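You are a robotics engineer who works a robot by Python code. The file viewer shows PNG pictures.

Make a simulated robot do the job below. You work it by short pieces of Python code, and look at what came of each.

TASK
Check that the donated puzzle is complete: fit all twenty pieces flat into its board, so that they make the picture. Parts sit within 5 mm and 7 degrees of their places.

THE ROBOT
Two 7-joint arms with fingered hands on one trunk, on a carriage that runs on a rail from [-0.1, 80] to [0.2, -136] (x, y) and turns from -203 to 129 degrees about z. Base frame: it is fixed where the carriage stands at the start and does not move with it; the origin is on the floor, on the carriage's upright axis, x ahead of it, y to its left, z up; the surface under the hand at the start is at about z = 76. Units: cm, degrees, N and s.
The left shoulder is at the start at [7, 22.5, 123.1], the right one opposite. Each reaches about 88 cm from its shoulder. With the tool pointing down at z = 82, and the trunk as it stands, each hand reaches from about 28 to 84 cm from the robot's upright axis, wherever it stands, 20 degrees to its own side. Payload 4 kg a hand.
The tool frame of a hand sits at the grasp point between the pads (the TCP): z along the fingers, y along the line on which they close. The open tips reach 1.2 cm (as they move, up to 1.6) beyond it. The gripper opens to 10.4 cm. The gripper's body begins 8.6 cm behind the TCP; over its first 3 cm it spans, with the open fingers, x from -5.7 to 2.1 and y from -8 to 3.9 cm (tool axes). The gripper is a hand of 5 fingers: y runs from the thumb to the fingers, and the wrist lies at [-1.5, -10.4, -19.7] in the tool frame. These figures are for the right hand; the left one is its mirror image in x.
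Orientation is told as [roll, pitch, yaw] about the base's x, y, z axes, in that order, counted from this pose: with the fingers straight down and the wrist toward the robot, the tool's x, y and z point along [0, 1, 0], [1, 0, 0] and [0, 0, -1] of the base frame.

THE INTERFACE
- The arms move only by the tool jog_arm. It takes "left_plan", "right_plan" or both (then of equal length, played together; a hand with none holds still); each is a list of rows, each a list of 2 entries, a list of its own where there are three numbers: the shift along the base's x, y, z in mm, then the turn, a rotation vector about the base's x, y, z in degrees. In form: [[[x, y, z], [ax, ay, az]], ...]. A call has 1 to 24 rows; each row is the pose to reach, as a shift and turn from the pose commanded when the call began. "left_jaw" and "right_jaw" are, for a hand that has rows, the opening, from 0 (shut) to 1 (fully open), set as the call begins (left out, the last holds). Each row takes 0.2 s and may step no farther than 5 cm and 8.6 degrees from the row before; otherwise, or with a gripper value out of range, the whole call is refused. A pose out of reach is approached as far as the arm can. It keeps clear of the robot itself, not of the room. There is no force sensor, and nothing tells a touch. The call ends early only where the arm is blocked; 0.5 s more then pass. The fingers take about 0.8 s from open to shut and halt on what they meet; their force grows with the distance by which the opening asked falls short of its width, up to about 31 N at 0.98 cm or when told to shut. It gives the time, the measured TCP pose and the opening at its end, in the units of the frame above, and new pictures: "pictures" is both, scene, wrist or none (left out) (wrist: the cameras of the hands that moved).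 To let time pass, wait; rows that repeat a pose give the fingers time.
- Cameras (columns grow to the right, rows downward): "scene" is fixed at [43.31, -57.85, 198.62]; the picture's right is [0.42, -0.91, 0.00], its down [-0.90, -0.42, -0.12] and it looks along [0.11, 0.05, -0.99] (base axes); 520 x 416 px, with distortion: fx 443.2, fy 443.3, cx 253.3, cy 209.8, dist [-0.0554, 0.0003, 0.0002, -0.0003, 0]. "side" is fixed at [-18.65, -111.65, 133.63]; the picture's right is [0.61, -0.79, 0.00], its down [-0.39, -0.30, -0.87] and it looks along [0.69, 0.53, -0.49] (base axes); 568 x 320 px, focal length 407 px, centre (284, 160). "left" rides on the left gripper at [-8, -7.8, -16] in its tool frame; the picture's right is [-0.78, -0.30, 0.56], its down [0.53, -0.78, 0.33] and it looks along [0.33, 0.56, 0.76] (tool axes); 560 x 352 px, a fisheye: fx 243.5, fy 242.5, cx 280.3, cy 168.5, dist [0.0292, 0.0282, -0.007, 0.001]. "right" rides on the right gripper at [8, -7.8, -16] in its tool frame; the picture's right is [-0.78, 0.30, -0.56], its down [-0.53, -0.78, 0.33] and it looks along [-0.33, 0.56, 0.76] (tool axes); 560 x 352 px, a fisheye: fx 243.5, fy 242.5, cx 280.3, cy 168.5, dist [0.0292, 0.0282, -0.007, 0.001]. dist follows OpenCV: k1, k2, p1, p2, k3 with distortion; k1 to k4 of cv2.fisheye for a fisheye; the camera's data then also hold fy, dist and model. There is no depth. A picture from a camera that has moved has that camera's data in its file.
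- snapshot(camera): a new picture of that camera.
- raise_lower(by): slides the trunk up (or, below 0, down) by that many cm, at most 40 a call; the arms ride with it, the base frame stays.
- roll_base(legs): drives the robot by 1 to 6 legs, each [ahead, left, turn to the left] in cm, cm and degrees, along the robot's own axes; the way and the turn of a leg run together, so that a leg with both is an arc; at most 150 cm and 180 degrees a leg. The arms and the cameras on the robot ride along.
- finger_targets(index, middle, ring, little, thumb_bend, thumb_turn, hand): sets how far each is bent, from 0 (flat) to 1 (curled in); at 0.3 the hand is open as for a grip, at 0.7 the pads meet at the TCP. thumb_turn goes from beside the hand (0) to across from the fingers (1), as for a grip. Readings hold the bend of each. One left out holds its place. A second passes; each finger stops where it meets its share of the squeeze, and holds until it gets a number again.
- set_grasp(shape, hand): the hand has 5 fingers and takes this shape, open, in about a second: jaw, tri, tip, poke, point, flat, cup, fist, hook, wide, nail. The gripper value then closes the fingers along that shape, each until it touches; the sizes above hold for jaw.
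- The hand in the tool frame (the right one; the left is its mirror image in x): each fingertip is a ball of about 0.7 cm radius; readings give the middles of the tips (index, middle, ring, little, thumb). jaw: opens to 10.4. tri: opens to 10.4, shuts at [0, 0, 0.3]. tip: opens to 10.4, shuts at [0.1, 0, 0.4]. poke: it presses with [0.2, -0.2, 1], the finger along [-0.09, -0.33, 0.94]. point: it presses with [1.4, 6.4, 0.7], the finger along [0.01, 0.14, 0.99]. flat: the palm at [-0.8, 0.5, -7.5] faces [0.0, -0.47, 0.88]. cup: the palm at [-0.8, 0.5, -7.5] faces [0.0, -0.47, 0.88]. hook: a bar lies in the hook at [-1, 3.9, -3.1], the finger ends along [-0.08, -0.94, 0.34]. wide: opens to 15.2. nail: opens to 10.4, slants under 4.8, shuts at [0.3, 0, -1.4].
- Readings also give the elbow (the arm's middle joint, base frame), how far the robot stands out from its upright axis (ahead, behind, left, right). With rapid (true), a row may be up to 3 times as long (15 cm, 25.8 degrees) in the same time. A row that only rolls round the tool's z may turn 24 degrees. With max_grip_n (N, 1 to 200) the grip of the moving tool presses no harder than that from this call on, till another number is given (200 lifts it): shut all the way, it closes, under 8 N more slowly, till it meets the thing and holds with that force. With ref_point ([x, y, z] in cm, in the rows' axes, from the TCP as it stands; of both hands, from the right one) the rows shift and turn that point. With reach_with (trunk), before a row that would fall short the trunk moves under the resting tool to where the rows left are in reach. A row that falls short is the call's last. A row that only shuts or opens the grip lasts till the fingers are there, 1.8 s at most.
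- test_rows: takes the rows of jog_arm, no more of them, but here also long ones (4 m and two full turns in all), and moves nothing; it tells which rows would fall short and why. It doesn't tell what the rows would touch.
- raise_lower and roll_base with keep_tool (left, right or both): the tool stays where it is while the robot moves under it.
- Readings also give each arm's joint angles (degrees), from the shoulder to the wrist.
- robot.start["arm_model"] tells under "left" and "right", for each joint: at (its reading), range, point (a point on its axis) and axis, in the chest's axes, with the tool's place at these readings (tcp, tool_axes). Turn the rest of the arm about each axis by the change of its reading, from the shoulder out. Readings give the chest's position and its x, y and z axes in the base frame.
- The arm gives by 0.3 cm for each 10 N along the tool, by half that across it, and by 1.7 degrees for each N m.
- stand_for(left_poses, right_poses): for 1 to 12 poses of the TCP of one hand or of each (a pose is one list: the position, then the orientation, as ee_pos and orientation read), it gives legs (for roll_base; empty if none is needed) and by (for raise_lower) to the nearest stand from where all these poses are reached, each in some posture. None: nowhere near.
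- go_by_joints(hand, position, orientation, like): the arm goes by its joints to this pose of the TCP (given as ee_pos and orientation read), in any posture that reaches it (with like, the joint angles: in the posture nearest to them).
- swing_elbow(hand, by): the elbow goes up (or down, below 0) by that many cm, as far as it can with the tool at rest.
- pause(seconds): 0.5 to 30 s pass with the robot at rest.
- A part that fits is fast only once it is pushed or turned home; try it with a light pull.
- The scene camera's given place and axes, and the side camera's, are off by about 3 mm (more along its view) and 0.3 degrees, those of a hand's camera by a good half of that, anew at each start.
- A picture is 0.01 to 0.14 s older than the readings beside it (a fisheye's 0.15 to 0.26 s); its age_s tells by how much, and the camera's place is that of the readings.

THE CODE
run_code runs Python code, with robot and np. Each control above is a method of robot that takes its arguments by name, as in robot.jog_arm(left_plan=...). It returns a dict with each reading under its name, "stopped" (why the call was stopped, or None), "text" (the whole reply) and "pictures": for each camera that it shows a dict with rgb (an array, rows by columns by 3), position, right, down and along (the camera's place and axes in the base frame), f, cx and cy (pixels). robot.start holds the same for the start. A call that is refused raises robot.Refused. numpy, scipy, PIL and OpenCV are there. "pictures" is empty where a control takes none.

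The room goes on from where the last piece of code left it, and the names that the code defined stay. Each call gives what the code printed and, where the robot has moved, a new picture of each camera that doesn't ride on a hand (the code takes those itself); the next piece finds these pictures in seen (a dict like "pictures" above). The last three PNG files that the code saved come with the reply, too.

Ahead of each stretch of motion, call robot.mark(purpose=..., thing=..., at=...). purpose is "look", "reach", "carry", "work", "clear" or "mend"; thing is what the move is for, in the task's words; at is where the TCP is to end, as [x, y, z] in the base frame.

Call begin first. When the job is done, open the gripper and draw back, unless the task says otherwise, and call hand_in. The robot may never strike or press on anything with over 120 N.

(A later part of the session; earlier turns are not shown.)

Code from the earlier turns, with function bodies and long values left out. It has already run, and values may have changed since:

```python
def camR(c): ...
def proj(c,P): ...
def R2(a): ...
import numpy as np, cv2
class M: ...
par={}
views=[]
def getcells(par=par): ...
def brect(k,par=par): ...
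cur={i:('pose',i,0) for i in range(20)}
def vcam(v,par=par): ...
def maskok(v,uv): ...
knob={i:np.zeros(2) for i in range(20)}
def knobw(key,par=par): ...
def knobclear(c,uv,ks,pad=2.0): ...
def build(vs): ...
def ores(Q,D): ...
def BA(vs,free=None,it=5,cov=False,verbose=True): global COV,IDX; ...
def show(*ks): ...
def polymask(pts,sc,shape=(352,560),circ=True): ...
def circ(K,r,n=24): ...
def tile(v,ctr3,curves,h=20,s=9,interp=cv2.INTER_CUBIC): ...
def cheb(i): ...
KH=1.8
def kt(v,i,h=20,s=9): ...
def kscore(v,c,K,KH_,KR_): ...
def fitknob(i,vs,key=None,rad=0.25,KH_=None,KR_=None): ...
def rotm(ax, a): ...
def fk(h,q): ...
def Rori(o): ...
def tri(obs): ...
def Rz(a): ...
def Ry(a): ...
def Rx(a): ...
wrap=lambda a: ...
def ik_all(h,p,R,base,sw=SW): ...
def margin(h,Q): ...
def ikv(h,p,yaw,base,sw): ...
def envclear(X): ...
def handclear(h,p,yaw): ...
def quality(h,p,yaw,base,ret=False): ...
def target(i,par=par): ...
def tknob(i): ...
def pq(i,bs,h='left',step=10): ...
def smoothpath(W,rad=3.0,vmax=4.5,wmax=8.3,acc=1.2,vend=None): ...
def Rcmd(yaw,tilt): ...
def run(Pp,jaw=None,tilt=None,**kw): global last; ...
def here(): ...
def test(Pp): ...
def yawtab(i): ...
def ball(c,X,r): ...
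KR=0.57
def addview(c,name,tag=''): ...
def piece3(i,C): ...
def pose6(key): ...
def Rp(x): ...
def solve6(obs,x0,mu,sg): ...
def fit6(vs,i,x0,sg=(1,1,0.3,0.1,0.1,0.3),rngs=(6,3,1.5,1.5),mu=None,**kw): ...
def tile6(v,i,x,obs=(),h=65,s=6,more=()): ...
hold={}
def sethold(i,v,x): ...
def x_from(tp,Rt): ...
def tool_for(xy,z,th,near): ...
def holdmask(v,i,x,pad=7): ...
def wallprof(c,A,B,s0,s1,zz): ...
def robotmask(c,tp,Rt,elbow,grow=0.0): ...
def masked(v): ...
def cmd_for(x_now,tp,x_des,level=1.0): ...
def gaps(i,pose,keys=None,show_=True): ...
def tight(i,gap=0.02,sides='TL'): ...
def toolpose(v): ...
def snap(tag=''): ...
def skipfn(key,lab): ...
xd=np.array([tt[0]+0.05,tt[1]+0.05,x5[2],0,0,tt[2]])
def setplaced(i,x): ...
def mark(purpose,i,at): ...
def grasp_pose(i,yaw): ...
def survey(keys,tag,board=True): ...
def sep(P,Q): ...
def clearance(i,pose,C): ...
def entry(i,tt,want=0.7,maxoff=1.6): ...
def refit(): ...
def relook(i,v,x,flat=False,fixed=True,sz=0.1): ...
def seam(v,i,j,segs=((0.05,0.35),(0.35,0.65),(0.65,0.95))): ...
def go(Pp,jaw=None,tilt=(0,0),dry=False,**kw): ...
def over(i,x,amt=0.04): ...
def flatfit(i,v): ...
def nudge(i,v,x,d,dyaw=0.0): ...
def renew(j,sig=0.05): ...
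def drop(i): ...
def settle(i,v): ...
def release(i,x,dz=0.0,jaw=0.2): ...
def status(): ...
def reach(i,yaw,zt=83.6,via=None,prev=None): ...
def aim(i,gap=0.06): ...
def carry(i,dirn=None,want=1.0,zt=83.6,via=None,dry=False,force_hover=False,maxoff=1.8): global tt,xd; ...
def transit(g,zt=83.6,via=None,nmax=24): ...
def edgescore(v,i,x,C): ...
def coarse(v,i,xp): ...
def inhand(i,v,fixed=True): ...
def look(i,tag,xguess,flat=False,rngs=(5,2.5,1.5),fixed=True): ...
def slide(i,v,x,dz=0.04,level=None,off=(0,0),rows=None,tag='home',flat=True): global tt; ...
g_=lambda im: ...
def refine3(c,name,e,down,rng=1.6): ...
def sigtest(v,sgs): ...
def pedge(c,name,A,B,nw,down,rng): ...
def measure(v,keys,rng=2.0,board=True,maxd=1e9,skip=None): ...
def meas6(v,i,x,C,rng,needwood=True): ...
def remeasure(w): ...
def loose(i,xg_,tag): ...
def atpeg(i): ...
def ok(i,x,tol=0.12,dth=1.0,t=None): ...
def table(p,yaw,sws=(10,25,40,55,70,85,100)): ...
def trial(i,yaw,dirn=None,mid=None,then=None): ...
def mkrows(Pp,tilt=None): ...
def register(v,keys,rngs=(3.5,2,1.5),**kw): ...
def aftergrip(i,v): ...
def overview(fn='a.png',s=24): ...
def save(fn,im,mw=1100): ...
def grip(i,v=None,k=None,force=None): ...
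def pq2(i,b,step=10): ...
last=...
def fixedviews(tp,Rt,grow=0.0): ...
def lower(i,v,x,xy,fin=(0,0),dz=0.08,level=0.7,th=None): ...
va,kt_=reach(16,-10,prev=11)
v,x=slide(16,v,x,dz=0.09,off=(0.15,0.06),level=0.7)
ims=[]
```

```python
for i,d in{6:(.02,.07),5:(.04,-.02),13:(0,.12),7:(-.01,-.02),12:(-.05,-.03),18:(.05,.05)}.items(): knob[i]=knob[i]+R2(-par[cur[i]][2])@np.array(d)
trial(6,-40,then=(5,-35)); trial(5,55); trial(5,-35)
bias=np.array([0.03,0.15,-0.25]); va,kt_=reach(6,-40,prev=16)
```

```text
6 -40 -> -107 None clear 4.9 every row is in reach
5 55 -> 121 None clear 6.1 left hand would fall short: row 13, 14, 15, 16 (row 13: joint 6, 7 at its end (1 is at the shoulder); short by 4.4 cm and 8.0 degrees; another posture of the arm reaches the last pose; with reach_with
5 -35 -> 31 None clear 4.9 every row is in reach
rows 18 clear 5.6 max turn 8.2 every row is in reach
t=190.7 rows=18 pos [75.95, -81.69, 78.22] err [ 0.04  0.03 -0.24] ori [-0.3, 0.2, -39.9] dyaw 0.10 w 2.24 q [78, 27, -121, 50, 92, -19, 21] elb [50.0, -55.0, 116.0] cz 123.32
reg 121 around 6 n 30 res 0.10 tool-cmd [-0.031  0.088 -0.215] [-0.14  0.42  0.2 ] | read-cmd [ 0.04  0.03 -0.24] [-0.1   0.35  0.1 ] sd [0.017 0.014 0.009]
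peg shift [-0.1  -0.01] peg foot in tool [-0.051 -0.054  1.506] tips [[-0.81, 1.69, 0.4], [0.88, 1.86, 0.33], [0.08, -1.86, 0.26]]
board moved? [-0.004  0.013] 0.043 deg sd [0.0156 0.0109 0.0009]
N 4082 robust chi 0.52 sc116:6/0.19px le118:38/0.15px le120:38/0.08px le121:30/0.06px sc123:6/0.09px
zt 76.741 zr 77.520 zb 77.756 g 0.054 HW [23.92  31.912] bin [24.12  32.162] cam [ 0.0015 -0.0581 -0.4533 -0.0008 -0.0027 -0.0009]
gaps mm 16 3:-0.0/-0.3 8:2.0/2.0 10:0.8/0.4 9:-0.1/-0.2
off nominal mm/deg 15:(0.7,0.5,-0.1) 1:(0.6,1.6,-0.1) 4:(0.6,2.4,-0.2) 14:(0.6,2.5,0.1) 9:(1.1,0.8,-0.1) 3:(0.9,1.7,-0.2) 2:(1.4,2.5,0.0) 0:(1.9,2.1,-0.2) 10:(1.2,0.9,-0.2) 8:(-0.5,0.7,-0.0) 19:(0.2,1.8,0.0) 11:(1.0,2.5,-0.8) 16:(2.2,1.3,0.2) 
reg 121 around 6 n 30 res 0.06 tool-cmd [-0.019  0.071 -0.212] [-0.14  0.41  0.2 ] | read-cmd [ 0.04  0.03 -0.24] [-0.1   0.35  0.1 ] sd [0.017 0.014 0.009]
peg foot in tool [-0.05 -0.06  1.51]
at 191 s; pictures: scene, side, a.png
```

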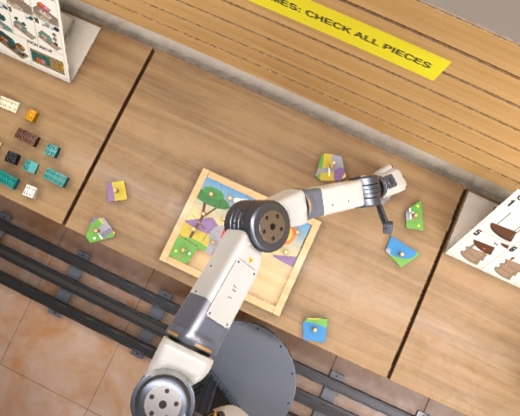

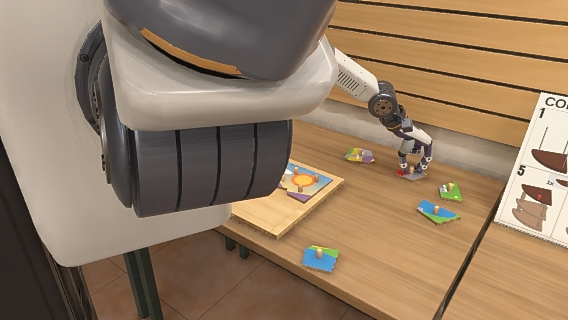

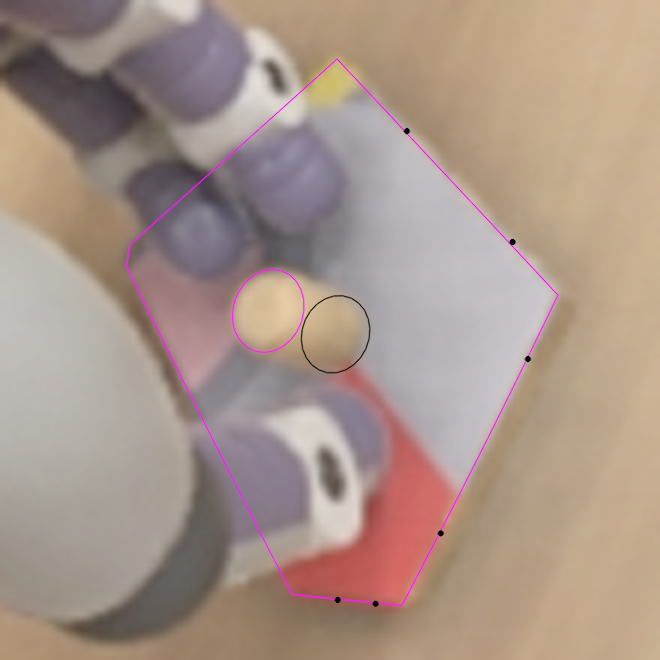

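```python
vg,xg=grip(6,va,kt_); assert (hold['p']+hold['R']@np.r_[knob[6],0])[2]<1.65
bias=np.array([0.0,0.1,-0.18]); carry(6,want=0.9,maxoff=2.4); print(np.array(last['left_fingertips'])[[0,1,4]].tolist()); v,x=look(6,'entry 6',xd)
```

```text
t=192.2 rows=1 pos [75.86, -81.62, 78.28] err [-0.05  0.1  -0.18] ori [-0.3, 0.2, -39.9] dyaw 0.10 w 0.08 q [78, 27, -121, 50, 92, -19, 21] elb [50.0, -55.0, 116.0] cz 123.32
[[-0.77, 0.18, 0.42], [0.82, 0.88, 0.44], [0.07, -1.23, 0.33]] [0.69, 0.69, 0.98, 0.99, 0.67, 1.0]
reg 124 grip 6 n 24 res 0.06 tool-cmd [-0.031  0.044 -0.281] [-0.09  0.34  0.18] | read-cmd [-0.05  0.1  -0.18] [-0.1   0.35  0.1 ] sd [0.018 0.015 0.009]
fit6 6 n 8 rms 0.11 [ 76.042 -81.646  76.754] [-0.21 -0.14 62.01] sd [0.012 0.006 0.018] [0.36 0.37 0.24]
moved by [0.08 0.15 0.01] [-0.2 -0.1 -5. ]
peg foot in tool [ 0.159 -0.096  1.427]
aim 6 offset from nominal mm [1.1 1.2] 0.00 deg
gaps mm 6 3:1.4/1.3 2:1.2/1.2 0:0.9/0.9 16:0.7/0.9
entry offset [-1.19 -1.55] clearance 0.91
low [  44.    -52.56   79.61 -101.83]
rows 15 clear 5.6 max turn 6.1 every row is in reach
t=195.7 rows=15 pos [44.14, -52.45, 79.31] err [ 0.14  0.11 -0.3 ] ori [-0.1, 0.0, -101.4] dyaw 0.43 w 0.14 q [68, 88, -115, 110, 125, -30, -90] elb [34.0, -24.0, 122.0] cz 123.59
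[[-0.77, 0.18, 0.42], [0.84, 0.95, 0.4], [-0.04, -1.13, 0.3]]
reg 125 entry 6 n 52 res 0.12 tool-cmd [ 0.117  0.099 -0.364] [0.17 0.1  0.37] | read-cmd [ 0.14  0.11 -0.3 ] [0.02 0.1  0.43] sd [0.013 0.01  0.006]
pred [ 44.219 -52.6    77.822] [-0.31 -0.03  0.37]
fit6 6 n 10 rms 0.07 [ 44.239 -52.678  77.815] [0.66 0.54 6.31] sd [0.013 0.018 0.035] [0.42 0.62 0.26]
fit6 6 n 8 rms 0.04 [ 44.235 -52.676  77.829] [0.52 0.63 6.26] sd [0.018 0.018 0.08 ] [1.23 0.64 0.35]
gaps mm 6 3:22.2/20.2 2:13.0/6.3 0:-4.5/-4.9 16:14.2/9.3
peg foot in tool [ 0.17 -0.03  1.42] lowest edge above floor 0.02
at 196 s; pictures: scene, side, b.png, a.png
```

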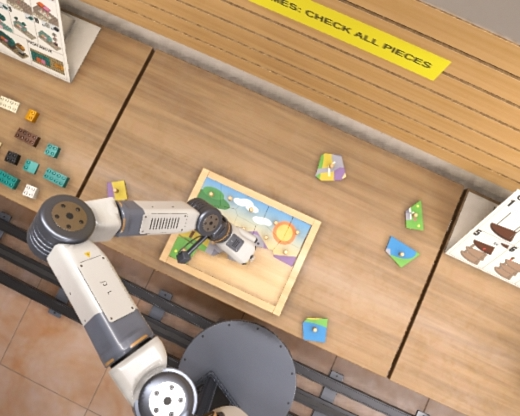

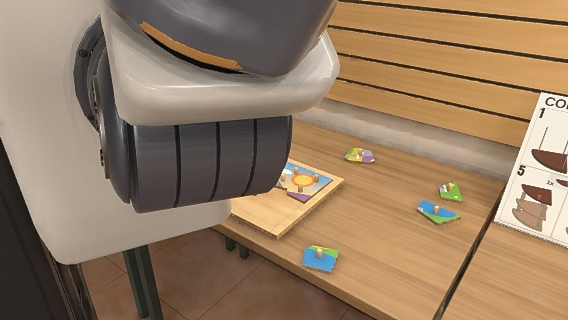

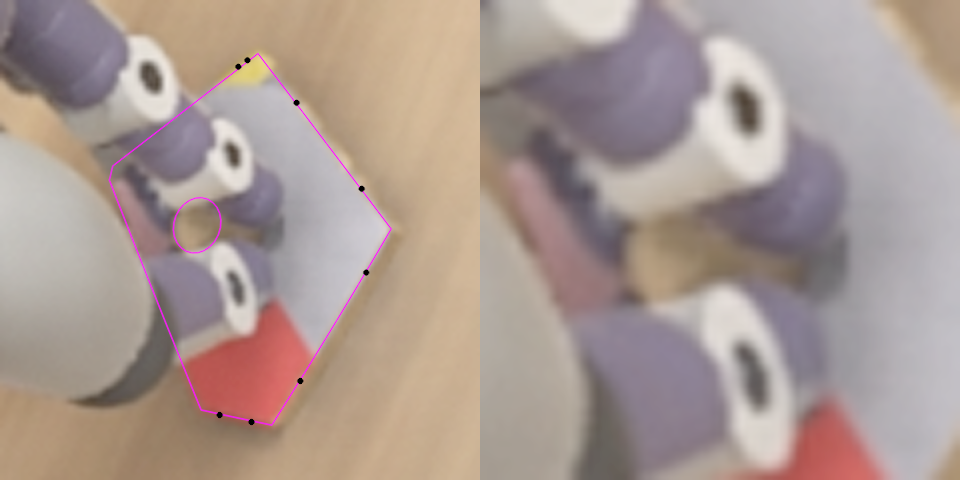

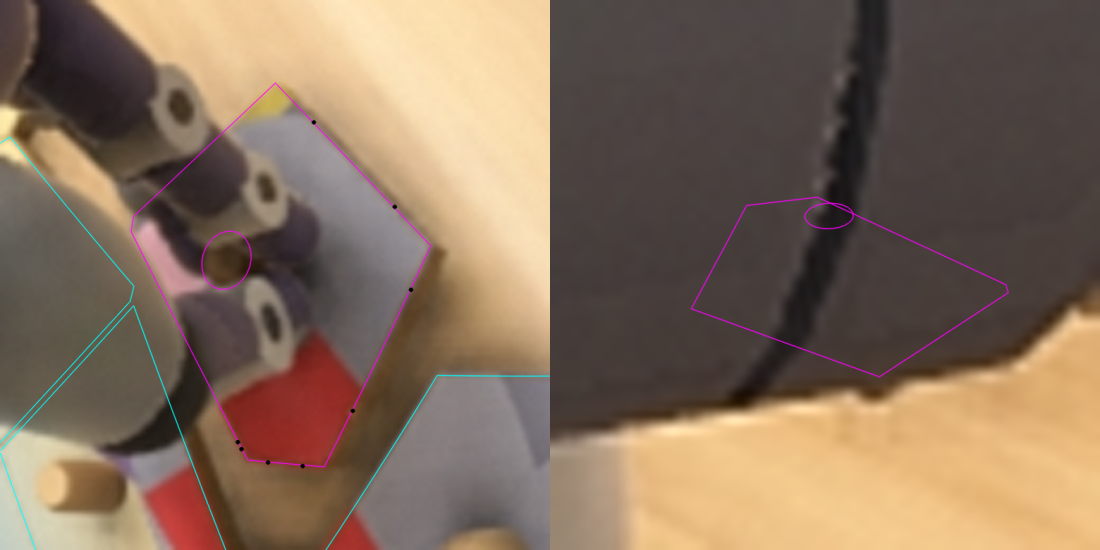

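```python
t_=aim(6); C=getcells(); print([round(clearance(6,x[[0,1,5]]+(t_-x[[0,1,5]])*s,C),2) for s in np.linspace(0,1,8)])
v,x=slide(6,v,x,dz=0.1,off=(0.14,0.08),level=0); print(ok(6,x))
```

```text
aim 6 offset from nominal mm [1.1 1.2] 0.00 deg
[np.float64(0.57), np.float64(0.46), np.float64(0.36), np.float64(0.26), np.float64(0.17), np.float64(0.08), np.float64(0.01), np.float64(0.07)]
aim 6 offset from nominal mm [1.1 1.2] 0.00 deg
step [ 1.22  1.71  0.03 -6.27] tilt [-0.1  0.1]
peg foot in tool [ 0.168 -0.026  1.418]
t=196.7 rows=3 pos [45.22, -50.86, 79.55] err [ 0.   -0.01 -0.09] ori [-0.1, -0.1, -108.1] dyaw -0.01 w 0.12 q [68, 88, -114, 106, 129, -38, -99] elb [34.0, -25.0, 122.0] cz 123.59
[[-0.77, 0.18, 0.42], [0.84, 0.95, 0.4], [-0.04, -1.13, 0.3]]
reg 126 home 6 n 58 res 0.10 tool-cmd [ 0.031 -0.075 -0.179] [ 0.07  0.04 -0.03] | read-cmd [ 0.   -0.01 -0.09] [ 0.    0.07 -0.01] sd [0.013 0.01  0.005]
pred [ 45.344 -51.154  78.042] [ 0.42  0.59 -0.4 ]
fit6 6 n 6 rms 0.15 [ 45.354 -51.158  78.03 ] [ 1.48  0.54 -0.83] sd [0.009 0.021 0.035] [0.4  0.52 0.23]
gaps mm 6 3:1.4/1.6 2:-0.0/0.9 0:-0.1/-0.1 16:1.7/2.5
aim 6 offset from nominal mm [1.1 1.2] 0.00 deg
from aim mm [ 0.6 -1. ] from nominal [1.7 0.2] -0.83 deg height 0.27
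False
at 197 s; pictures: scene, side, a.png
```

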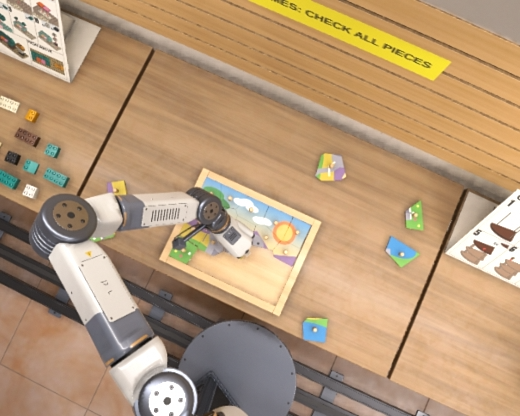

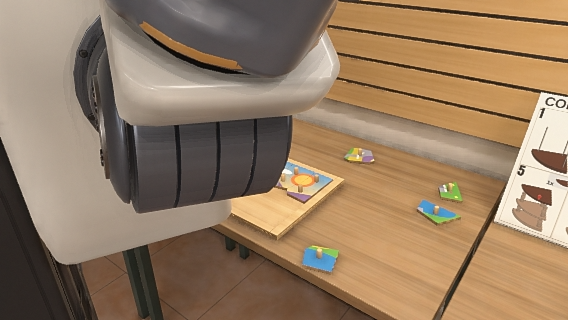

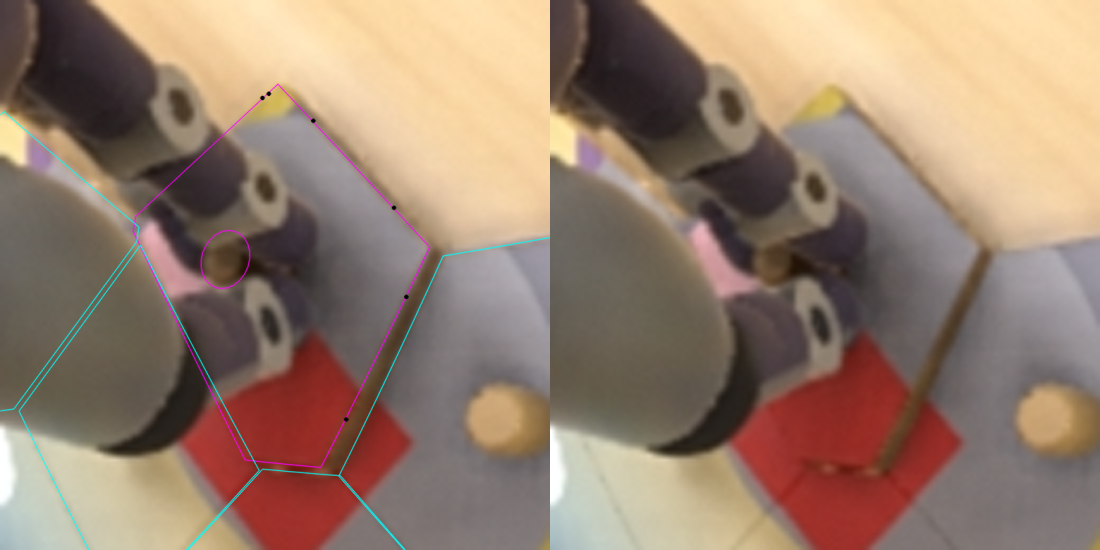

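```python
v,x=nudge(6,v,x,[0.02,0.15,-0.19],0.7)
if ok(6,x): vr=release(6,x); status()
```

```text
peg foot in tool [ 0.18  -0.025  1.426]
t=197.1 rows=1 pos [45.29, -50.72, 79.29] err [ 0.05 -0.02 -0.16] ori [-0.1, -0.1, -107.5] dyaw -0.11 w 0.15 q [68, 88, -114, 105, 129, -37, -99] elb [34.0, -25.0, 122.0] cz 123.59
reg 127 nudge 6 n 58 res 0.11 tool-cmd [ 0.101 -0.122 -0.077] [ 0.09  0.03 -0.32] | read-cmd [ 0.05 -0.02 -0.16] [ 0.    0.07 -0.11] sd [0.013 0.009 0.005]
pred [ 45.446 -51.053  77.941] [ 1.5   0.54 -0.43]
fit6 6 n 4 rms 0.08 [ 45.425 -51.096  77.957] [1.74 0.6  0.02] sd [0.01  0.025 0.037] [0.63 0.64 0.25]
gaps mm 6 3:0.7/0.6 2:-0.2/-0.2 0:-0.2/-0.3 16:1.6/1.8
aim 6 offset from nominal mm [1.1 1.2] 0.00 deg
from aim mm [ 1.3 -0.4] from nominal [2.4 0.8] 0.03 deg height 0.20
t=198.4 rows=1 pos [45.29, -50.61, 79.18] err [ 0.05  0.09 -0.27] ori [-0.1, -0.2, -107.3] dyaw 0.09 w 2.26 q [67, 88, -114, 105, 129, -37, -99] elb [34.0, -25.0, 121.0] cz 123.59
reg 128 released 6 n 58 res 0.12 tool-cmd [ 0.106  0.068 -0.239] [0.13 0.02 0.03] | read-cmd [ 0.05  0.09 -0.27] [-0.1   0.09  0.09] sd [0.013 0.009 0.005]
neighbours moved mm {3: [0.0, 0.0, 0.0], 2: [0.0, 0.0, 0.0], 0: [0.0, 0.0, 0.0], 16: [-0.2, -0.1, 0.0]}
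shift on release mm [0. 0.] 0.25 deg
gaps mm 6 3:0.8/0.6 2:-0.1/-0.4 0:-0.3/-0.3 16:1.6/1.6
off nominal mm/deg 15:(0.7,0.5,-0.1) 1:(0.6,1.6,-0.1) 4:(0.6,2.4,-0.2) 14:(0.6,2.5,0.1) 9:(1.1,0.8,-0.1) 3:(0.9,1.7,-0.2) 2:(1.4,2.5,0.0) 0:(1.9,2.1,-0.2) 10:(1.2,0.9,-0.2) 8:(-0.5,0.7,-0.0) 19:(0.2,1.8,0.0) 11:(1.0,2.5,-0.8) 16:(2.0,1.2,0.3) 6:(2.5,0.8,0.3)
at 198 s; pictures: scene, side, a.png, b.png
```

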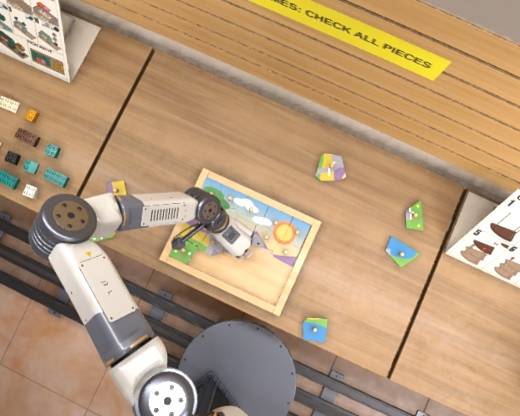

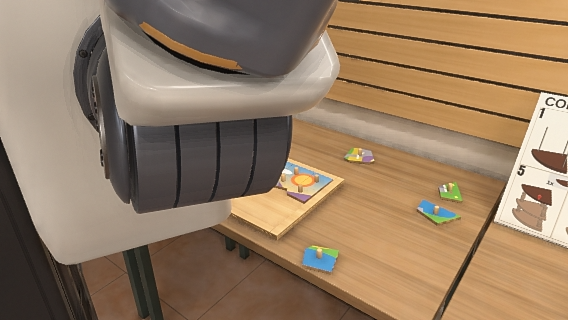

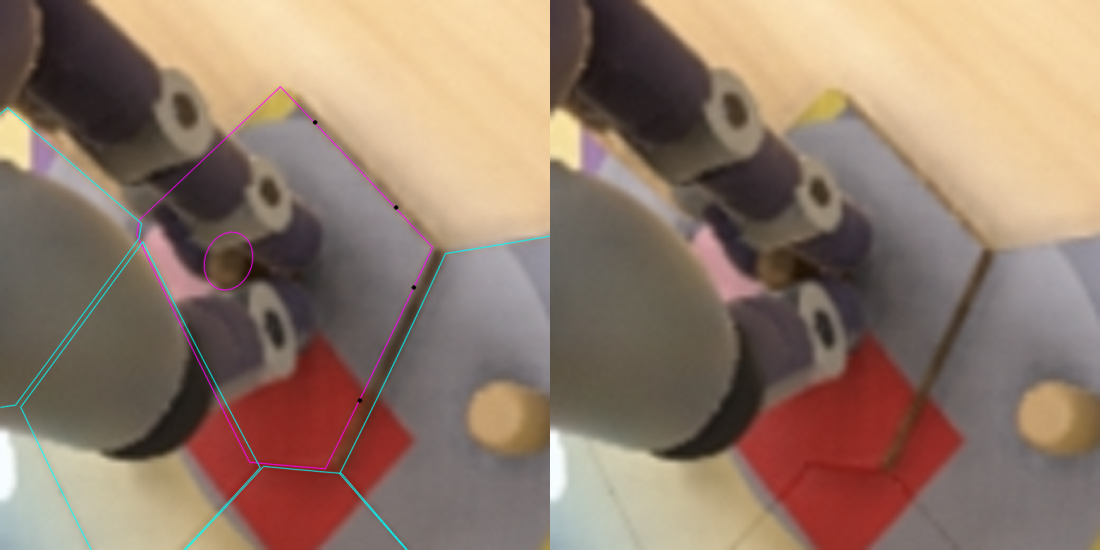

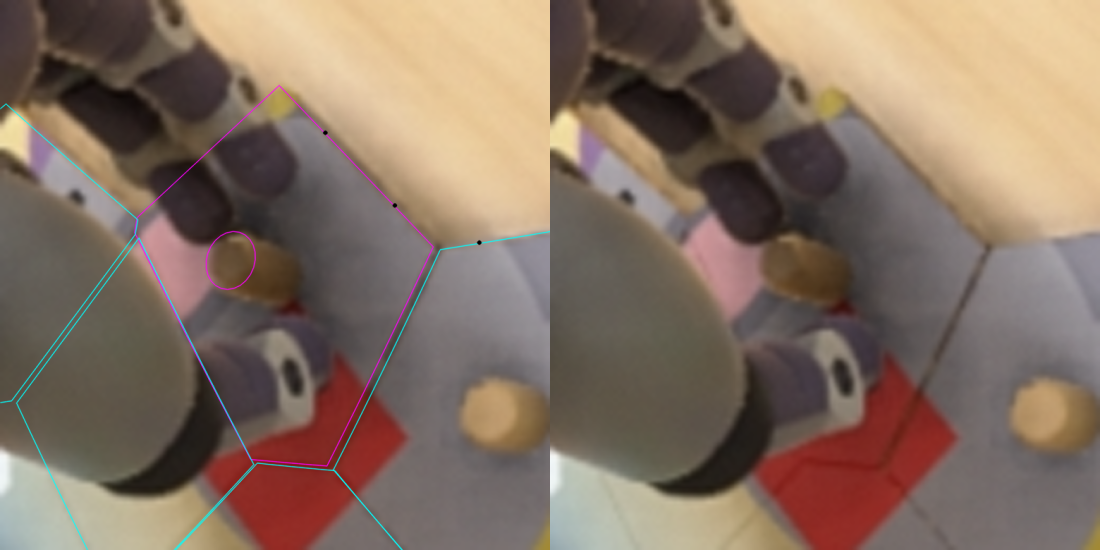

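```python
trial(5,-38,then=(13,10))
bias=np.array([0.0,0.08,-0.25]); va,kt_=reach(5,-38,prev=6)
```

```text
5 -38 -> 28 None clear 4.8 every row is in reach
rows 14 clear 4.8 max turn 7.7 every row is in reach
t=201.7 rows=14 pos [76.95, -65.78, 78.25] err [ 0.22  0.08 -0.21] ori [-0.5, 0.1, -37.8] dyaw 0.20 w 2.26 q [78, 47, -120, 61, 100, -15, 4] elb [49.0, -44.0, 117.0] cz 123.4
reg 129 around 5 n 26 res 0.12 tool-cmd [-0.005  0.043 -0.184] [-0.39  0.43  0.19] | read-cmd [ 0.22  0.08 -0.21] [-0.33  0.39  0.2 ] sd [0.018 0.015 0.013]
peg shift [-0.08 -0.08] peg foot in tool [-0.149 -0.029  1.537] tips [[-0.77, 1.77, 0.39], [0.87, 1.83, 0.42], [-0.03, -1.92, 0.34]]
board moved? [-0.009  0.014] 0.057 deg sd [0.0226 0.0128 0.0015]
N 4226 robust chi 0.51 le125:52/0.07px le128:60/0.07px le129:26/0.10px sc131:6/0.09px
zt 76.741 zr 77.523 zb 77.758 g 0.054 HW [23.922 31.916] bin [24.117 32.162] cam [ 0.0018 -0.0585 -0.4495 -0.0008 -0.0026 -0.0009]
gaps mm 6 3:0.4/0.2 2:-0.1/-0.3 0:0.1/0.0 16:1.2/1.2
off nominal mm/deg 15:(0.7,0.5,-0.1) 1:(0.6,1.6,-0.1) 4:(0.5,2.4,-0.1) 14:(0.5,2.5,0.1) 9:(1.1,0.8,-0.1) 3:(0.9,1.7,-0.2) 2:(1.3,2.5,0.0) 0:(1.8,2.1,-0.2) 10:(1.2,1.0,-0.3) 8:(-0.6,0.8,-0.1) 19:(0.1,1.8,-0.2) 11:(1.0,2.5,-0.8) 16:(2.0,1.3,0.2) 6:(2.4,1.3,0.3) 
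reg 129 around 5 n 26 res 0.10 tool-cmd [-0.007  0.039 -0.174] [-0.37  0.43  0.21] | read-cmd [ 0.22  0.08 -0.21] [-0.33  0.39  0.2 ] sd [0.018 0.015 0.013]
peg foot in tool [-0.14 -0.02  1.55]
at 202 s; pictures: scene, side, a.png
```

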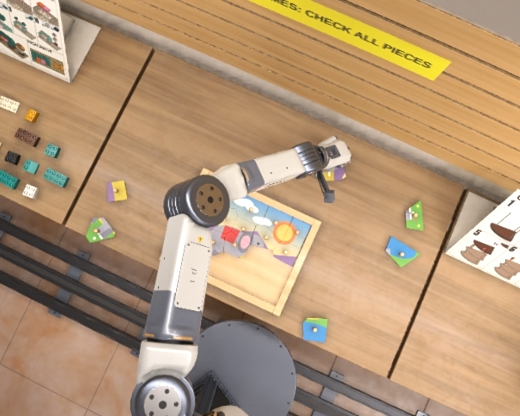

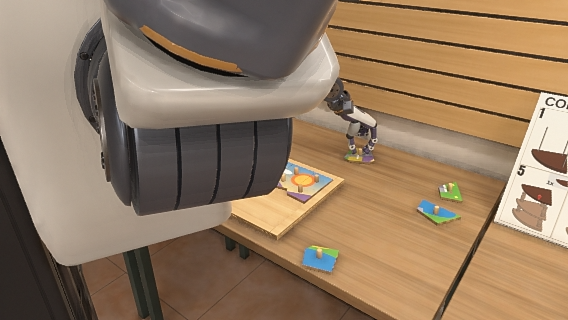

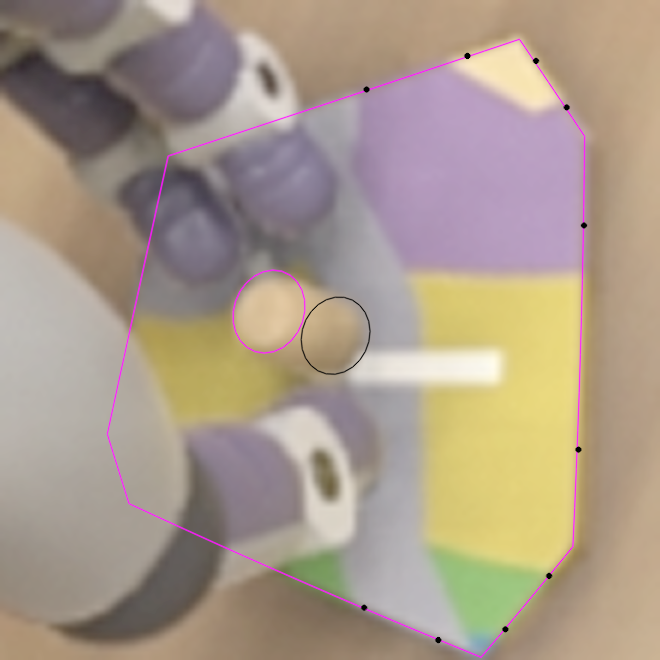

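```python
vg,xg=grip(5,va,kt_); assert (hold['p']+hold['R']@np.r_[knob[5],0])[2]<1.63
bias=np.array([0.05,0.08,-0.22]); carry(5,want=0.95,maxoff=2.4); print(np.array(last['left_fingertips'])[[0,1,4]].tolist()); v,x=look(5,'entry 5',xd)
```

```text
t=203.2 rows=1 pos [76.95, -65.78, 78.24] err [ 0.22  0.08 -0.22] ori [-0.4, 0.1, -38.0] dyaw 0.00 w 0.33 q [78, 47, -120, 61, 100, -15, 4] elb [49.0, -44.0, 118.0] cz 123.4
[[-0.92, 0.83, 0.44], [0.86, 0.68, 0.42], [-0.08, -1.14, 0.27]] [0.68, 0.7, 0.97, 0.99, 0.68, 1.0]
reg 132 grip 5 n 16 res 0.05 tool-cmd [ 0.004  0.04  -0.202] [-0.25  0.45  0.13] | read-cmd [ 0.22  0.08 -0.22] [-0.25  0.33  0.  ] sd [0.024 0.036 0.024]
fit6 5 n 10 rms 0.09 [ 76.525 -66.095  76.742] [ -0.01   0.34 -65.76] sd [0.012 0.007 0.017] [0.31 0.37 0.21]
moved by [ 0.1  -0.09  0.  ] [-0.   0.3 -0.1]
peg foot in tool [-0.161  0.111  1.519]
aim 5 offset from nominal mm [1.1 1.9] 0.02 deg
gaps mm 5 6:0.6/0.8 0:2.0/1.7 11:0.7/0.4
entry offset [-2.32 -0.62] clearance 0.88
low [ 41.64 -58.77  79.75  27.91]
rows 13 clear 4.8 max turn 8.1 every row is in reach
t=206.3 rows=13 pos [41.8, -58.75, 79.62] err [ 0.16  0.02 -0.13] ori [-0.3, -0.3, 28.1] dyaw 0.19 w 0.33 q [56, 60, -113, 134, 16, -99, 146] elb [43.0, -35.0, 112.0] cz 123.19
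[[-0.92, 0.83, 0.44], [0.86, 0.68, 0.42], [0.05, -1.02, 0.3]]
reg 133 entry 5 n 46 res 0.10 tool-cmd [ 0.057  0.052 -0.014] [-0.29 -0.45  0.2 ] | read-cmd [ 0.16  0.02 -0.13] [-0.12 -0.41  0.19] sd [0.014 0.021 0.006]
pred [ 41.872 -59.011  78.217] [-0.1  -0.27  0.21]
fit6 5 n 10 rms 0.10 [ 41.828 -58.933  78.176] [0.81 1.31 1.71] sd [0.008 0.021 0.041] [0.75 0.55 0.32]
fit6 5 n 12 rms 0.12 [ 41.827 -58.94   78.183] [0.62 1.35 1.72] sd [0.008 0.02  0.042] [0.74 0.57 0.33]
gaps mm 5 6:9.7/8.5 0:27.0/24.9 11:9.3/8.4
peg foot in tool [-0.07  0.1   1.55] lowest edge above floor 0.30
at 206 s; pictures: scene, side, b.png, a.png
```

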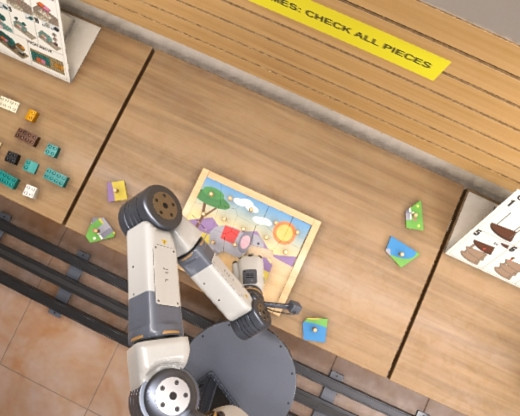

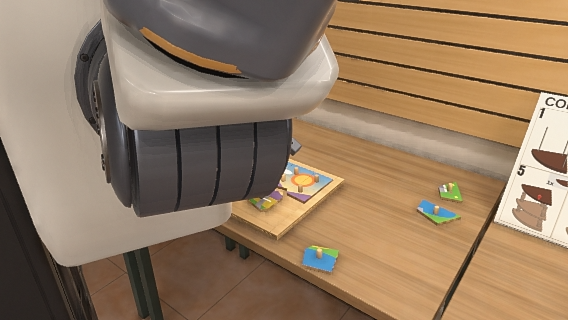

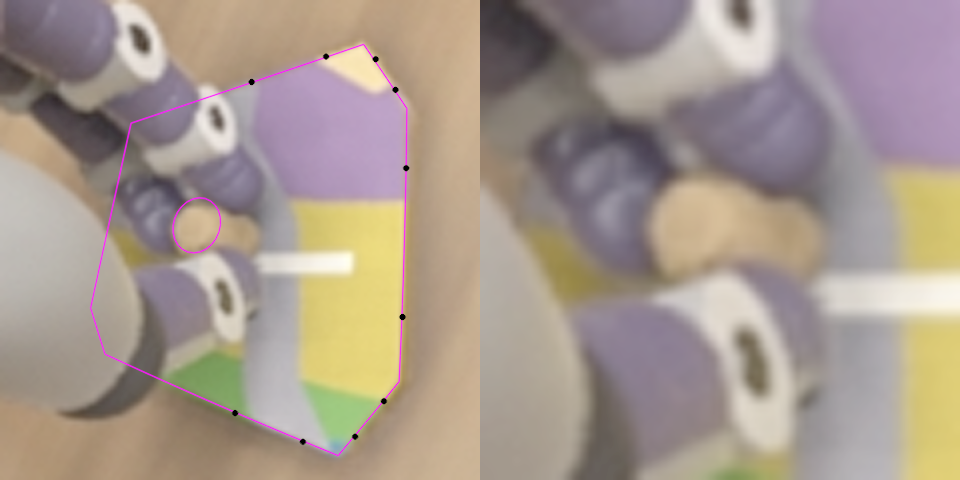

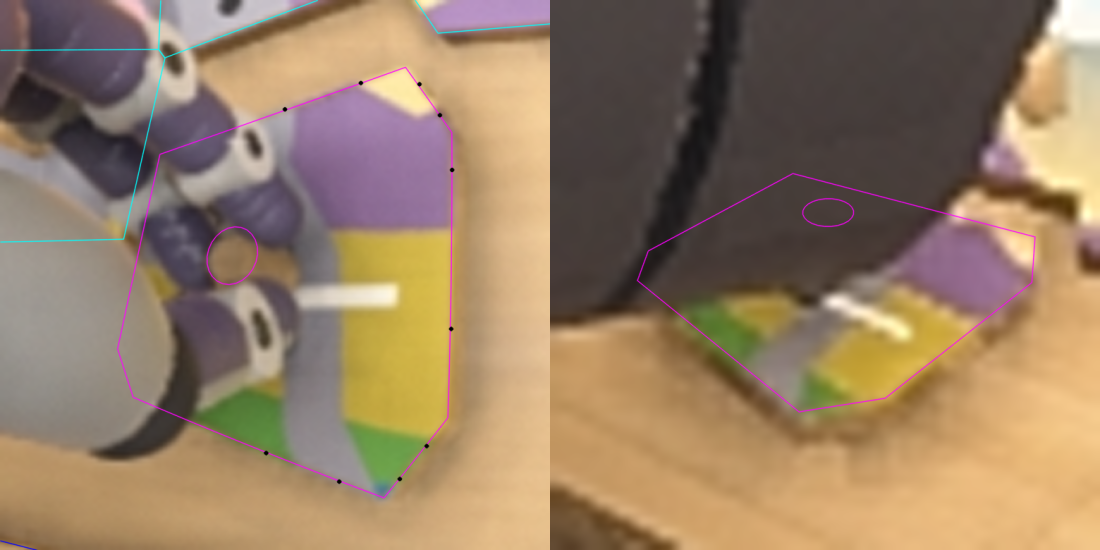

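```python
v,x=slide(5,v,x,dz=0.1,off=(0.15,0.02),level=0.5,rows=4)
if ok(5,x,tol=0.13): vr=release(5,x); status()
```

```text
aim 5 offset from nominal mm [1.1 1.9] 0.02 deg
step [ 2.48  0.62 -0.33 -1.7 ] tilt [-0.3 -0.7]
peg foot in tool [-0.074  0.1    1.55 ]
t=207.4 rows=4 pos [44.14, -58.02, 79.36] err [ 0.02  0.13 -0.06] ori [-0.8, -0.2, 26.7] dyaw 0.50 w 0.32 q [58, 63, -113, 132, 16, -94, 142] elb [42.0, -34.0, 113.0] cz 123.2
[[-0.93, 0.65, 0.4], [0.86, 0.68, 0.42], [-0.01, -1.12, 0.23]]
reg 134 home 5 n 40 res 0.07 tool-cmd [-0.141  0.044 -0.121] [-0.31  0.26  0.36] | read-cmd [ 0.02  0.13 -0.06] [-0.28  0.12  0.5 ] sd [0.02  0.021 0.008]
pred [ 44.105 -58.343  77.749] [0.3  1.38 0.16]
fit6 5 n 6 rms 0.03 [ 44.111 -58.359  77.758] [ 0.01  0.04 -0.18] sd [0.008 0.009 0.01 ] [0.23 0.22 0.2 ]
gaps mm 5 6:0.6/1.0 0:2.5/2.4 11:0.9/0.7
aim 5 offset from nominal mm [1.1 1.9] 0.02 deg
from aim mm [-0.6 -0. ] from nominal [0.5 1.8] -0.19 deg height 0.00
t=208.9 rows=1 pos [44.19, -57.99, 79.23] err [ 0.07  0.16 -0.19] ori [-0.8, -0.2, 26.7] dyaw 0.50 w 2.07 q [58, 63, -113, 131, 16, -94, 142] elb [42.0, -34.0, 113.0] cz 123.19
reg 135 released 5 n 40 res 0.09 tool-cmd [-0.009  0.072 -0.214] [-0.38  0.24  0.34] | read-cmd [ 0.07  0.16 -0.19] [-0.28  0.12  0.5 ] sd [0.02  0.02  0.008]
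neighbours moved mm {6: [0.0, 0.0, 0.0], 0: [0.0, 0.0, 0.0], 11: [0.3, 0.2, -0.4]}
shift on release mm [1.4 0.6] -0.24 deg
gaps mm 5 6:-0.2/0.3 0:0.9/1.1 11:0.7/0.4
off nominal mm/deg 15:(0.7,0.5,-0.1) 1:(0.6,1.6,-0.1) 4:(0.5,2.4,-0.1) 14:(0.5,2.5,0.1) 9:(1.1,0.8,-0.1) 3:(0.9,1.7,-0.2) 2:(1.3,2.5,0.0) 0:(1.8,2.1,-0.2) 10:(1.2,1.0,-0.3) 8:(-0.6,0.8,-0.1) 19:(0.1,1.8,-0.2) 11:(1.3,2.6,-1.2) 16:(2.0,1.3,0.2) 6:(2.4,1.3,0.3) 5:(1.8,2.4,-0.4)
at 209 s; pictures: scene, side, a.png, b.png
```

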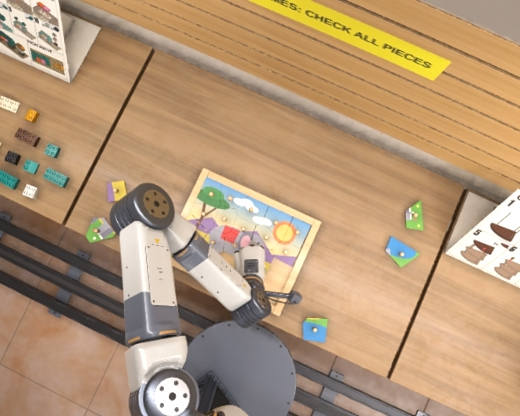

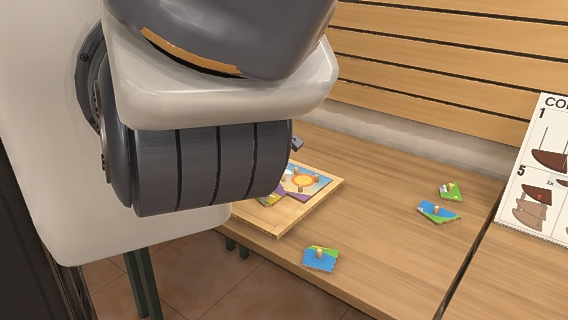

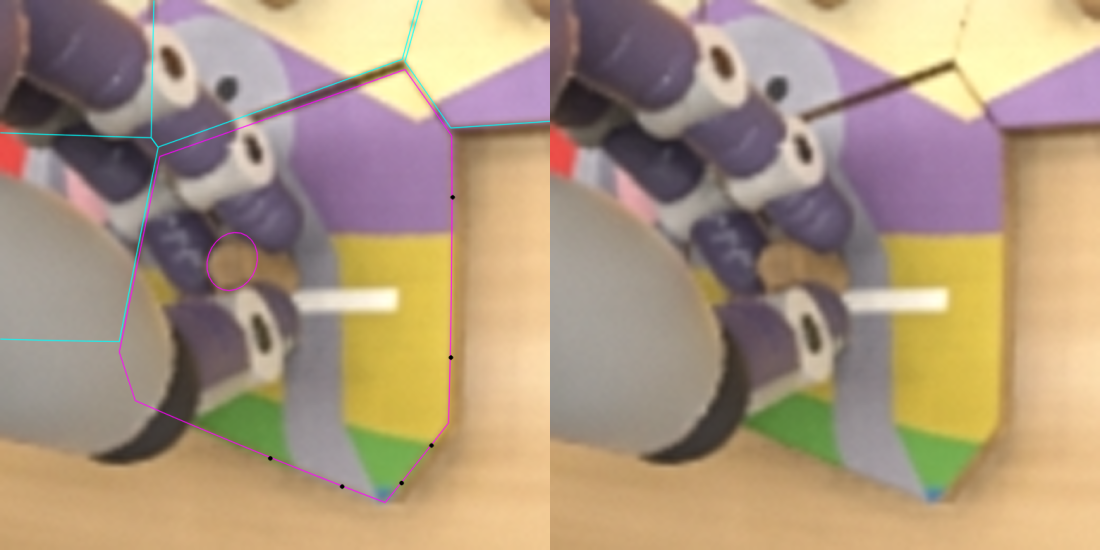

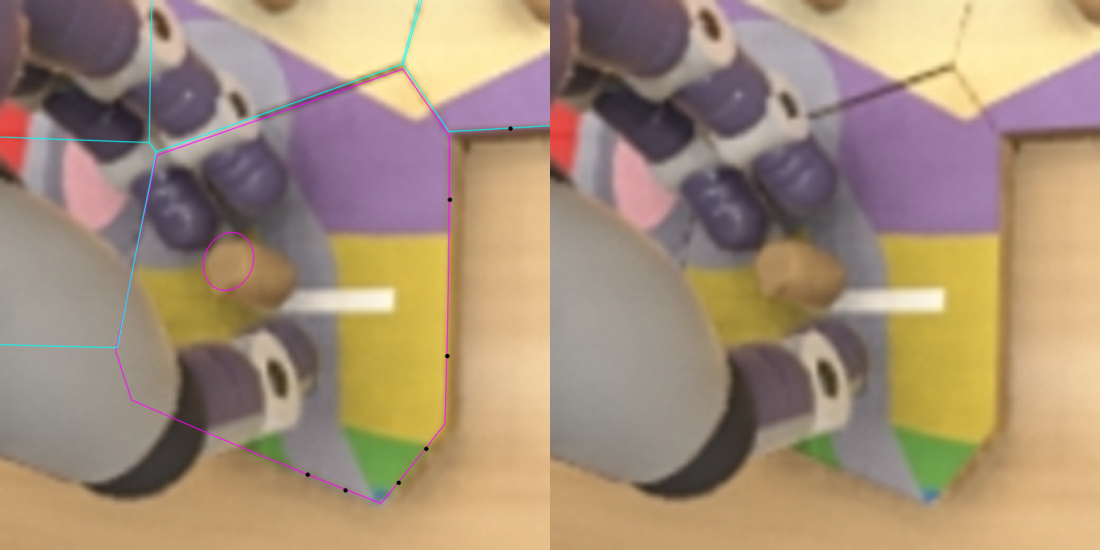

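```python
trial(13,10,then=(7,-28))
bias=np.array([0.0,0.08,-0.2]); va,kt_=reach(13,10,prev=5)
```

```text
13 10 -> -113 None clear 8.2 every row is in reach
rows 15 clear 29.7 max turn 1.6 every row is in reach
t=212.3 rows=15 pos [45.14, -14.28, 78.08] err [ 0.04  0.01 -0.33] ori [-0.2, 0.2, 10.0] dyaw 0.00 w 2.13 q [86, 120, -140, 88, -21, 0, 118] elb [16.0, -20.0, 124.0] cz 123.74
reg 136 around 13 n 24 res 0.10 tool-cmd [ 0.053 -0.035 -0.124] [-0.35  0.25 -0.  ] | read-cmd [ 0.04  0.01 -0.33] [-0.23  0.16  0.  ] sd [0.025 0.022 0.016]
peg shift [-0.05 -0.1 ] peg foot in tool [-0.039 -0.091  1.547] tips [[-0.97, 1.8, 0.38], [0.79, 1.79, 0.45], [-0.01, -1.94, 0.24]]
board moved? [0.001 0.01 ] 0.027 deg sd [0.0112 0.0104 0.0008]
N 4356 robust chi 0.51 sc131:6/0.10px le133:46/0.07px le135:46/0.07px le136:24/0.08px si137:4/0.22px sc138:10/0.17px
zt 76.742 zr 77.523 zb 77.759 g 0.054 HW [23.919 31.909] bin [24.115 32.16 ] cam [ 0.0023 -0.0505 -0.4541 -0.0009 -0.0026 -0.0008]
gaps mm 5 6:-0.1/0.4 0:1.1/1.2 11:0.7/0.5
off nominal mm/deg 15:(0.7,0.5,-0.1) 1:(0.6,1.6,-0.1) 4:(0.6,2.3,-0.1) 14:(0.5,2.4,0.1) 9:(1.1,0.8,-0.1) 3:(0.9,1.7,-0.2) 2:(1.3,2.5,0.0) 0:(1.8,2.1,-0.2) 10:(1.2,1.0,-0.4) 8:(-0.6,0.8,-0.1) 19:(0.0,1.9,-0.4) 11:(1.2,2.6,-1.1) 16:(2.0,1.3,0.2) 6:(2.6,1.3,0.3) 5:(1.7,2.4,-0.3) 
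reg 136 around 13 n 24 res 0.09 tool-cmd [ 0.063 -0.035 -0.123] [-0.34  0.25  0.  ] | read-cmd [ 0.04  0.01 -0.33] [-0.23  0.16  0.  ] sd [0.025 0.021 0.016]
peg foot in tool [-0.04 -0.09  1.55]
at 212 s; pictures: scene, side, a.png
```

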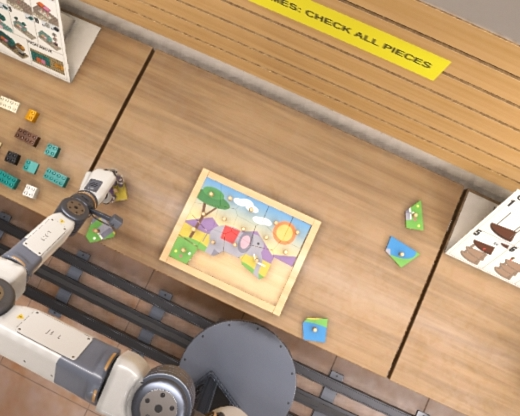

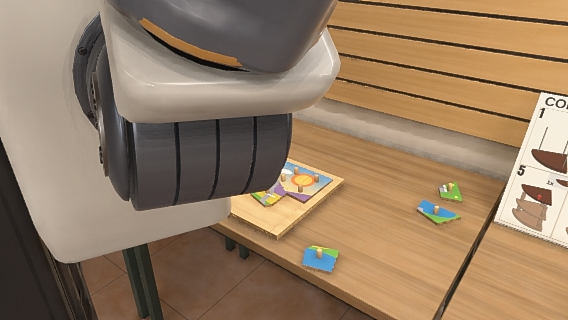

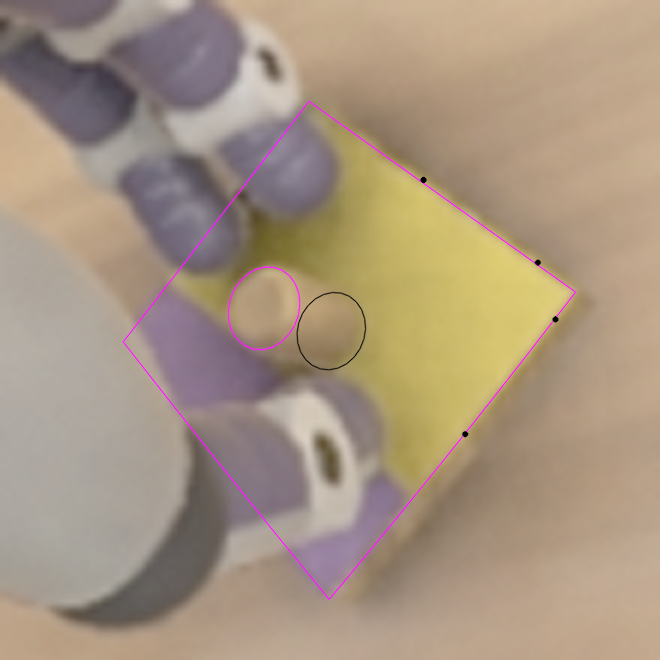

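```python
vg,xg=grip(13,va,kt_); assert (hold['p']+hold['R']@np.r_[knob[13],0])[2]<1.63
bias=np.array([0.0,0.08,-0.15]); carry(13,want=0.3,maxoff=0.7); print(np.array(last['left_fingertips'])[[0,1,4]].tolist()); v,x=look(13,'entry 13',xd)
```

```text
t=213.8 rows=1 pos [45.1, -14.29, 78.14] err [-0.    0.   -0.27] ori [-0.2, 0.1, 10.1] dyaw 0.10 w 0.2 q [85, 120, -140, 88, -21, -1, 118] elb [16.0, -20.0, 124.0] cz 123.74
[[-0.88, 0.75, 0.43], [0.88, 0.77, 0.4], [0.0, -0.98, 0.36]] [0.69, 0.69, 0.98, 0.99, 0.68, 1.0]
reg 139 grip 13 n 20 res 0.05 tool-cmd [ 0.076 -0.025 -0.254] [-0.23  0.3   0.01] | read-cmd [-0.    0.   -0.27] [-0.21  0.06  0.1 ] sd [0.028 0.026 0.019]
fit6 13 n 6 rms 0.13 [ 45.273 -14.234  76.747] [  0.18   0.22 124.66] sd [0.012 0.013 0.019] [0.43 0.43 0.26]
moved by [0.23 0.1  0.  ] [0.2 0.2 1.6]
peg foot in tool [0.007 0.14  1.41 ]
aim 13 offset from nominal mm [1.  2.1] -0.05 deg
gaps mm 13 5:1.5/1.2 11:1.6/0.6 R:3.3/3.4
entry offset [-0.17 -0.1 ] clearance 0.22
hover [  43.98  -64.7    80.57 -114.72]
rows 20 clear 29.9 max turn 8.1 every row is in reach
t=218.2 rows=20 pos [44.13, -64.6, 80.42] err [ 0.15  0.1  -0.15] ori [-0.3, 0.0, -114.7] dyaw 0.02 w 0.21 q [53, 72, -91, 110, -76, 39, 111] elb [40.0, -30.0, 117.0] cz 123.96
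[[-0.97, 0.62, 0.4], [0.88, 0.77, 0.4], [0.0, -0.98, 0.36]]
reg 140 entry 13 n 44 res 0.16 tool-cmd [ 0.109  0.033 -0.066] [0.11 0.18 0.01] | read-cmd [ 0.15  0.1  -0.15] [0.13 0.27 0.02] sd [0.016 0.013 0.008]
pred [ 44.101 -64.794  79.092] [-0.18 -0.12 -0.06]
fit6 13 n 4 rms 0.02 [ 44.171 -64.807  79.092] [-0.15 -1.73  0.28] sd [0.011 0.062 0.08 ] [2.29 0.9  0.33]
fit6 13 n 6 rms 0.03 [ 44.167 -64.79   79.176] [-1.23 -1.75  0.25] sd [0.011 0.072 0.051] [2.64 0.91 0.32]
gaps mm 13 5:3.1/2.5 11:1.7/0.4 R:2.0/1.8
peg foot in tool [0.06 0.11 1.33] lowest edge above floor 1.28
at 218 s; pictures: scene, side, b.png, a.png
```

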